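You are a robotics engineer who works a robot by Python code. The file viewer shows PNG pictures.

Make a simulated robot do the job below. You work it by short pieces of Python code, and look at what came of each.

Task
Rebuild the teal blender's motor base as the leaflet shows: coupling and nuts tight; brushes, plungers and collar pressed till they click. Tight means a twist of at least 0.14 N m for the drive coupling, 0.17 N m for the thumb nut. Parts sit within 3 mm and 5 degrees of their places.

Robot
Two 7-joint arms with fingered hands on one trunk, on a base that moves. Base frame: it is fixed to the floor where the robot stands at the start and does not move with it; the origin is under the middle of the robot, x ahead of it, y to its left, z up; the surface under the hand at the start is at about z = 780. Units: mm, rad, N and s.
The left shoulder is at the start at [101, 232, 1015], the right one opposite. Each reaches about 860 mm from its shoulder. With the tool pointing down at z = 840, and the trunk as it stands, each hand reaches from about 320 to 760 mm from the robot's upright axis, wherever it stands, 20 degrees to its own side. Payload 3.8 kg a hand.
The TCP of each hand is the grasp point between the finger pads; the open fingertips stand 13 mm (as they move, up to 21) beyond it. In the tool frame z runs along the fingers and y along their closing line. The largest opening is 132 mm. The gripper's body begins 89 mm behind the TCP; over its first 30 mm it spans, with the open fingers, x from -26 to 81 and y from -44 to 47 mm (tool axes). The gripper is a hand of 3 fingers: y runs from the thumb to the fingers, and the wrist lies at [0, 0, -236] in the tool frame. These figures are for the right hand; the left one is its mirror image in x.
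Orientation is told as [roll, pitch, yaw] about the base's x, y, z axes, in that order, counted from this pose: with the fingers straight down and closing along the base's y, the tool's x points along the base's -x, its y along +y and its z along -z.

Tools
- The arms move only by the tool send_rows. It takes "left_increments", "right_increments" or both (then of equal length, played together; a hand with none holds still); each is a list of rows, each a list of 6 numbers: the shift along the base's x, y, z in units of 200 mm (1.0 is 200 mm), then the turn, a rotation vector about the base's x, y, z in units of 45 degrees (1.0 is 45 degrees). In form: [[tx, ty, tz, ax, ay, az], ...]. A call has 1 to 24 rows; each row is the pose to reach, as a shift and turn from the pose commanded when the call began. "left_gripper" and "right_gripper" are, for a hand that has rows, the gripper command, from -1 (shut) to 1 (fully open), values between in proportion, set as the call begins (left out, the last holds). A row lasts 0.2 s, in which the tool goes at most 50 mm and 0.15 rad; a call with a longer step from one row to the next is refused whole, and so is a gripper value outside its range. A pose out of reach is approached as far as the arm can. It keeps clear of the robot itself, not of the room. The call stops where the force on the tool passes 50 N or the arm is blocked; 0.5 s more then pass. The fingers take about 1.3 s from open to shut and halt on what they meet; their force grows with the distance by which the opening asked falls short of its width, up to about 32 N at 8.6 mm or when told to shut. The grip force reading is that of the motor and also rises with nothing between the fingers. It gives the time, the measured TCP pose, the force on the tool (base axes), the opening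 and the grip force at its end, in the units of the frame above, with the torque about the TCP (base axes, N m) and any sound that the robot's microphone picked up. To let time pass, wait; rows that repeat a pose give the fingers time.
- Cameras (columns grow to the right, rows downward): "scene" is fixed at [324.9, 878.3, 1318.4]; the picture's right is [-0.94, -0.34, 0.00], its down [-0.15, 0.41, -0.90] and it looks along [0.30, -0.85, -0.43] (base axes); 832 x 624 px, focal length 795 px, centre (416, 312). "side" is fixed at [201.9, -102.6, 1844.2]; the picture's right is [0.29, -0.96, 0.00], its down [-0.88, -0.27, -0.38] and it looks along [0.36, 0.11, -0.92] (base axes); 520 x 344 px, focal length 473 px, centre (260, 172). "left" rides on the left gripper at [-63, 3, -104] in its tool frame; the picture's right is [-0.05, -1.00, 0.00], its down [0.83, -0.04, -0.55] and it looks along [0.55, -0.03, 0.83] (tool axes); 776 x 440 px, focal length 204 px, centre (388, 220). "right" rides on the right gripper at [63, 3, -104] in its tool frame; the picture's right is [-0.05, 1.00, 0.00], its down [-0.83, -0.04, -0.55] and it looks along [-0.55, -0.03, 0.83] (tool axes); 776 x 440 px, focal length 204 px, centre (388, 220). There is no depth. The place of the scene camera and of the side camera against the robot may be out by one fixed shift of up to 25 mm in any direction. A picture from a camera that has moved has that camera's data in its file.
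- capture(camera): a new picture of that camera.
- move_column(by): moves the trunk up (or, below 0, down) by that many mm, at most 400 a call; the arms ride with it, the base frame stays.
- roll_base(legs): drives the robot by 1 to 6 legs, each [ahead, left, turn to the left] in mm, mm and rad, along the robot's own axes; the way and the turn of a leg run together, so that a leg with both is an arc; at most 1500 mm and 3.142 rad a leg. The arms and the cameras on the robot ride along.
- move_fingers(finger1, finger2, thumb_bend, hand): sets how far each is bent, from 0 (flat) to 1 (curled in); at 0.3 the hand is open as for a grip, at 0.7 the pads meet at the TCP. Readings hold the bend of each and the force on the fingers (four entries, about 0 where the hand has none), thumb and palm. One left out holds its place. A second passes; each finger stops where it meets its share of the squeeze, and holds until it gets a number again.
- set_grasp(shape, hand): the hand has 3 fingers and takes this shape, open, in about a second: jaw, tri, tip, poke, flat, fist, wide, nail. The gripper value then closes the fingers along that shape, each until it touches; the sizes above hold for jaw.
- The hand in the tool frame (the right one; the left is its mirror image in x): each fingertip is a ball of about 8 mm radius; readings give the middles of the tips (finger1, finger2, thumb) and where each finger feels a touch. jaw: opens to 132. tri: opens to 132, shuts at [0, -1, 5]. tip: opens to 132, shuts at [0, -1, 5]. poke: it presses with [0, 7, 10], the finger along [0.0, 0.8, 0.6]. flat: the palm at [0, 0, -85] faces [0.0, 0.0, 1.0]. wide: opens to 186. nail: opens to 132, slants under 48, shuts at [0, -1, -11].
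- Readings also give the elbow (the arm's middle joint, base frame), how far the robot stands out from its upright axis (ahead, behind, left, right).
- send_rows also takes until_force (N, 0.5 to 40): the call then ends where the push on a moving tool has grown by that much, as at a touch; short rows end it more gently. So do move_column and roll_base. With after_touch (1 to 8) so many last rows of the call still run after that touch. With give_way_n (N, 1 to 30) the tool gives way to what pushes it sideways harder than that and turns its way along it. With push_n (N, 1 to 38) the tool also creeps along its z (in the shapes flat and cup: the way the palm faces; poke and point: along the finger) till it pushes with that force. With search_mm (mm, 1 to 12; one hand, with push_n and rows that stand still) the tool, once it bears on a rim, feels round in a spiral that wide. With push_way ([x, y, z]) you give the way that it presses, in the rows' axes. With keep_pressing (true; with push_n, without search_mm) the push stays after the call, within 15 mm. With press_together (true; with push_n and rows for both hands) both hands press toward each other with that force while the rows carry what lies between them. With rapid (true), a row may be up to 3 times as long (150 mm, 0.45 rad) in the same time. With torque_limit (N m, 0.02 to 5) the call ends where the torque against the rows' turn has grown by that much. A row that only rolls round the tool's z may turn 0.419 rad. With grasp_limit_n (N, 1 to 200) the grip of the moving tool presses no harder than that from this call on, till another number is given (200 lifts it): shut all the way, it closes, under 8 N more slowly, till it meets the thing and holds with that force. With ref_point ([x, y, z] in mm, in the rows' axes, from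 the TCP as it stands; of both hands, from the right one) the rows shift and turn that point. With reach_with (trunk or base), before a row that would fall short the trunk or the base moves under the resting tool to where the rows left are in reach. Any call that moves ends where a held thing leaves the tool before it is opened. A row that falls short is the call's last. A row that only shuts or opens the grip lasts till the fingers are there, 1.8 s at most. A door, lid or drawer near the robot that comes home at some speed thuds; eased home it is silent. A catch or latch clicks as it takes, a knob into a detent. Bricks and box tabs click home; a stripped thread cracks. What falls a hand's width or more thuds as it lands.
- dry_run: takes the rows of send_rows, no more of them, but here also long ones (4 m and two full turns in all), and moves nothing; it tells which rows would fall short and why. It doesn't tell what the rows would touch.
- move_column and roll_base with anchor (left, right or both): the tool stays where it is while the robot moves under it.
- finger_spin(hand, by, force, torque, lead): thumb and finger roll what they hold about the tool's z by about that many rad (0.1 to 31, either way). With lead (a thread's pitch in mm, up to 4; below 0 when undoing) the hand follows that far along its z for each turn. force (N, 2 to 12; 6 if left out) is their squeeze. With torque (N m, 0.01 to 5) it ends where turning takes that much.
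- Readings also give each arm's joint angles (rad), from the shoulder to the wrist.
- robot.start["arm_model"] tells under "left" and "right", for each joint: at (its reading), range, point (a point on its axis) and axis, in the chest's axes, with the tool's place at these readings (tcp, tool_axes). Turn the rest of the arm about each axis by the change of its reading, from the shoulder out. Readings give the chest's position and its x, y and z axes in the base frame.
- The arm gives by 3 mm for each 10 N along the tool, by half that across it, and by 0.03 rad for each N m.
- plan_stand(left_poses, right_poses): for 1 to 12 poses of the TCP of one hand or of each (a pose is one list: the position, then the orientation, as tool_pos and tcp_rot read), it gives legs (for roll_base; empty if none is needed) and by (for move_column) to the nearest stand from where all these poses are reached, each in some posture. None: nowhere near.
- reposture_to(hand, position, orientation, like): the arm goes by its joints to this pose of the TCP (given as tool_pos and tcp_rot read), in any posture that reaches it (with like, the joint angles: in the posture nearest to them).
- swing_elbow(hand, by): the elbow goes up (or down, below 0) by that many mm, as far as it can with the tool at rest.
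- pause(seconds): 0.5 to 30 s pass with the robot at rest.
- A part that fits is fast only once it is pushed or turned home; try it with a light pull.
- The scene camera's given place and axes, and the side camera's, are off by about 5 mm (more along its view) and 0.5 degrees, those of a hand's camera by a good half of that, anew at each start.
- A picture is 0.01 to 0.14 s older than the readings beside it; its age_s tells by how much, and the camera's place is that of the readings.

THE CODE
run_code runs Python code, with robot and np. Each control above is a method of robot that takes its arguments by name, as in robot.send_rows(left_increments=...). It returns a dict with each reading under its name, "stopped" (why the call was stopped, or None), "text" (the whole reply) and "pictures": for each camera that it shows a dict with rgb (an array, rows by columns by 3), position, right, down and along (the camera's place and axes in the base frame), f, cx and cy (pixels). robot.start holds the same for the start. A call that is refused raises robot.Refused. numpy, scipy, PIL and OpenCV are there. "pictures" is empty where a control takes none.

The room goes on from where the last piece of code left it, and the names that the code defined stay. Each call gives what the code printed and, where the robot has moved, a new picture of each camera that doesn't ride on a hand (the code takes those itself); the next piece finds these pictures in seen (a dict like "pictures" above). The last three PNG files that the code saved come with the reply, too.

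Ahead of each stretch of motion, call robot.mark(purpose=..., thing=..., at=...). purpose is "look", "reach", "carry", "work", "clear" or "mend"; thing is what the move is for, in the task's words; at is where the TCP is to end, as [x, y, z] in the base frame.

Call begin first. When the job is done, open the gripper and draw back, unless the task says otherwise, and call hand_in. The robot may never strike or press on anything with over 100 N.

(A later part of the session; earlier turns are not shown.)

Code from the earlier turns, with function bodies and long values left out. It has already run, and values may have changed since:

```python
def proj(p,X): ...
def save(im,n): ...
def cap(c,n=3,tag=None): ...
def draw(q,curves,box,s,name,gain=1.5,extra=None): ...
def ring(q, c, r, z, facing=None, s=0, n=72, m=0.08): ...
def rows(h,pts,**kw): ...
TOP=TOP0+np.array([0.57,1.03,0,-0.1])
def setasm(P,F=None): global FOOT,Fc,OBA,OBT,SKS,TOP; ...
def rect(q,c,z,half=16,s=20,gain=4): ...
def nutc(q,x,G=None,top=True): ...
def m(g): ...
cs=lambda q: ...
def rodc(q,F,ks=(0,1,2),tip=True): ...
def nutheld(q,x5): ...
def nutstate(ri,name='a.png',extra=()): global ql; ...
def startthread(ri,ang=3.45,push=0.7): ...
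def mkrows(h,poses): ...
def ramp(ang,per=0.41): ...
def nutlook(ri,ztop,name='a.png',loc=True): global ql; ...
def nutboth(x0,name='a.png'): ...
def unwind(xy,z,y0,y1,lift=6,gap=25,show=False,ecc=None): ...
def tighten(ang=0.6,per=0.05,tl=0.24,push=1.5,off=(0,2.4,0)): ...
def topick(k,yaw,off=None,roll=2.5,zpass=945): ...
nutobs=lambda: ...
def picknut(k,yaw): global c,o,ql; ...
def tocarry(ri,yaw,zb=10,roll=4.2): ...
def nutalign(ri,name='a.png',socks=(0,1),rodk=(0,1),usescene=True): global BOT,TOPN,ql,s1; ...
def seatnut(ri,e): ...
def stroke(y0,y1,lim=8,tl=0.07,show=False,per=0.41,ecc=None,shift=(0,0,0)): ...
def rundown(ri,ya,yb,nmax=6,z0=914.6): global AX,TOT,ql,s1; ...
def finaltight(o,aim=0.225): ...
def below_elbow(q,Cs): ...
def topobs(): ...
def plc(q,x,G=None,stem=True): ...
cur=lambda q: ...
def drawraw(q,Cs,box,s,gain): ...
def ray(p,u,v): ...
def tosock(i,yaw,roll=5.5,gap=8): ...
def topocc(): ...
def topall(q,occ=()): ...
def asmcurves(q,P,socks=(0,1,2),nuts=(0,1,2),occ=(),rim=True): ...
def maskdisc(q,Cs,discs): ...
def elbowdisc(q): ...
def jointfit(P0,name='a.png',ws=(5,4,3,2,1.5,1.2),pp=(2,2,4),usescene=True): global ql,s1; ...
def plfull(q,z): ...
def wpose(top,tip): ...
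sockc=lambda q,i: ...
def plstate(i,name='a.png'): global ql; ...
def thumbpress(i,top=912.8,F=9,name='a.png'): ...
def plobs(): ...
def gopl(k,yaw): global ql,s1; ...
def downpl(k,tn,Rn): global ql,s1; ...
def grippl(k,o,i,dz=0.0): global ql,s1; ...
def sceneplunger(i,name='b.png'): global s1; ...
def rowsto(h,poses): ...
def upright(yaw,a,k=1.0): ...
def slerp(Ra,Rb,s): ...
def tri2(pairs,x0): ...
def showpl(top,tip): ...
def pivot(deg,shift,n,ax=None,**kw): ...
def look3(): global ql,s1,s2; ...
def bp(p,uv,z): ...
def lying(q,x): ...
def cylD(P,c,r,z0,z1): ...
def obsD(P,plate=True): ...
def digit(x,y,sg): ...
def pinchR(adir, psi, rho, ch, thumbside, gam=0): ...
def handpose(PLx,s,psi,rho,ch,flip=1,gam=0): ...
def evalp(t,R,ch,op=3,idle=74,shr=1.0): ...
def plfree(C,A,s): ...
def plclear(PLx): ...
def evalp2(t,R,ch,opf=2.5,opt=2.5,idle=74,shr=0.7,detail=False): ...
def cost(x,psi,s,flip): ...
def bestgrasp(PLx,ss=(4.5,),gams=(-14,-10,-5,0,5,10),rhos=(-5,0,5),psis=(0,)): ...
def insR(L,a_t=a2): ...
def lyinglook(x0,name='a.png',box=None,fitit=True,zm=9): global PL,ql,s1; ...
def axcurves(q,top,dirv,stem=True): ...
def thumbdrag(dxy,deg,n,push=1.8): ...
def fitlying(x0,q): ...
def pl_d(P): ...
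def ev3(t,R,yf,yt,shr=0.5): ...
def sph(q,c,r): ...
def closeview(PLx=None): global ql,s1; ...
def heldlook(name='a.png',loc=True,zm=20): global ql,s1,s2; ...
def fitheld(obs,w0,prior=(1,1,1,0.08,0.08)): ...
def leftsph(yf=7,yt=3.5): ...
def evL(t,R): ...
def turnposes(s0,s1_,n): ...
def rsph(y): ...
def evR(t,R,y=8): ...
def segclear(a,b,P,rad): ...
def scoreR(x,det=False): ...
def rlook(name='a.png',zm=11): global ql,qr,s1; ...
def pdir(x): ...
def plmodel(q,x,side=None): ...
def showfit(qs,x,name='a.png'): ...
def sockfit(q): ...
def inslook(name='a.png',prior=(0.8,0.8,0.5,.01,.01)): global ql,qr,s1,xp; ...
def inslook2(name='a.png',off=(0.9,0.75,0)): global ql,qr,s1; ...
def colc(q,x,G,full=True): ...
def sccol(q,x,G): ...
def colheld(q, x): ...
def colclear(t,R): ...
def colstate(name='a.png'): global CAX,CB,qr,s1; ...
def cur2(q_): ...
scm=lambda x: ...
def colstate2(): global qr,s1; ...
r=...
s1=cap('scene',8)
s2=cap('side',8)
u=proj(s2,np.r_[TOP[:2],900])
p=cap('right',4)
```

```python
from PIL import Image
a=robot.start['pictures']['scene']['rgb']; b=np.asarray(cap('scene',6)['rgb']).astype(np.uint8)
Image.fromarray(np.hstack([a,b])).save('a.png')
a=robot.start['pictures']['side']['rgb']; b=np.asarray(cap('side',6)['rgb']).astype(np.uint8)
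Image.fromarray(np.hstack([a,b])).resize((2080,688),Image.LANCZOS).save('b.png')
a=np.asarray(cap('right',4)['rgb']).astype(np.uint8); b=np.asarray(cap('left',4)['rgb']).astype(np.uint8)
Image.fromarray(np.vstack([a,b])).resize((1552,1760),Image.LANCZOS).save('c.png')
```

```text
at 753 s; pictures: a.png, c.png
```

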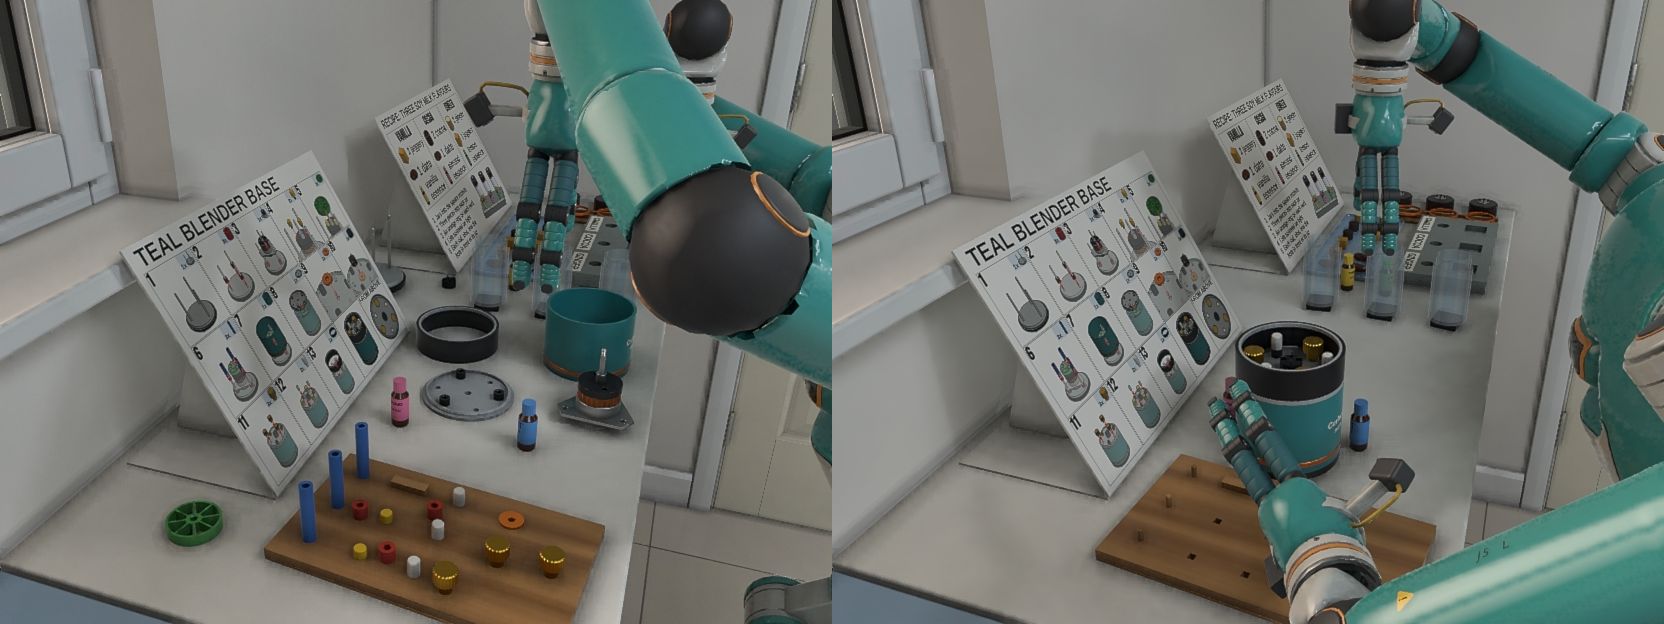

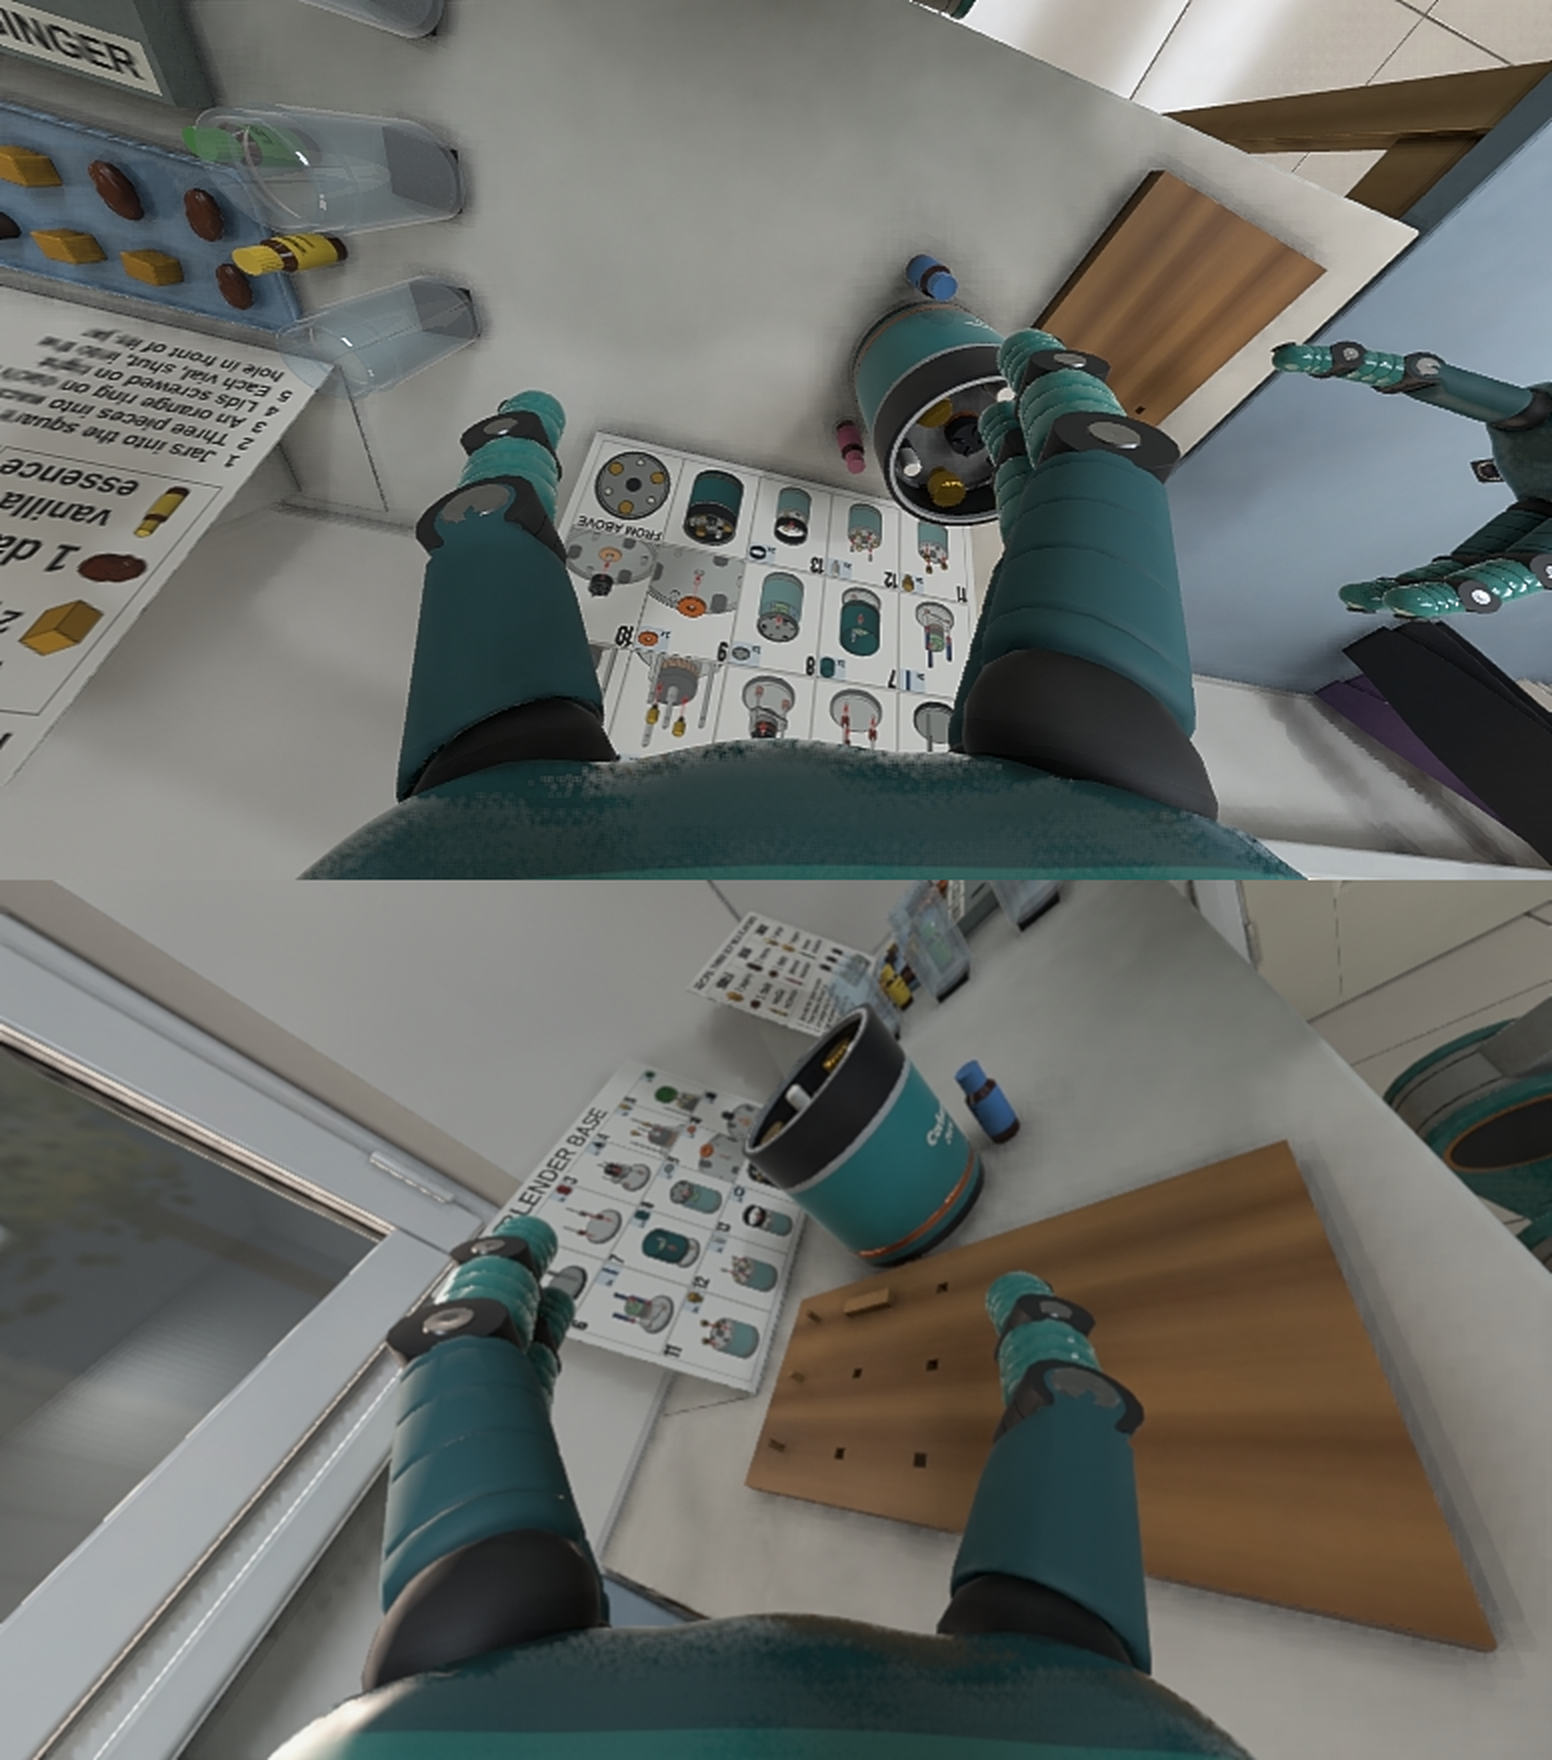

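Request:
hand_in()

```text
Handed in.
```

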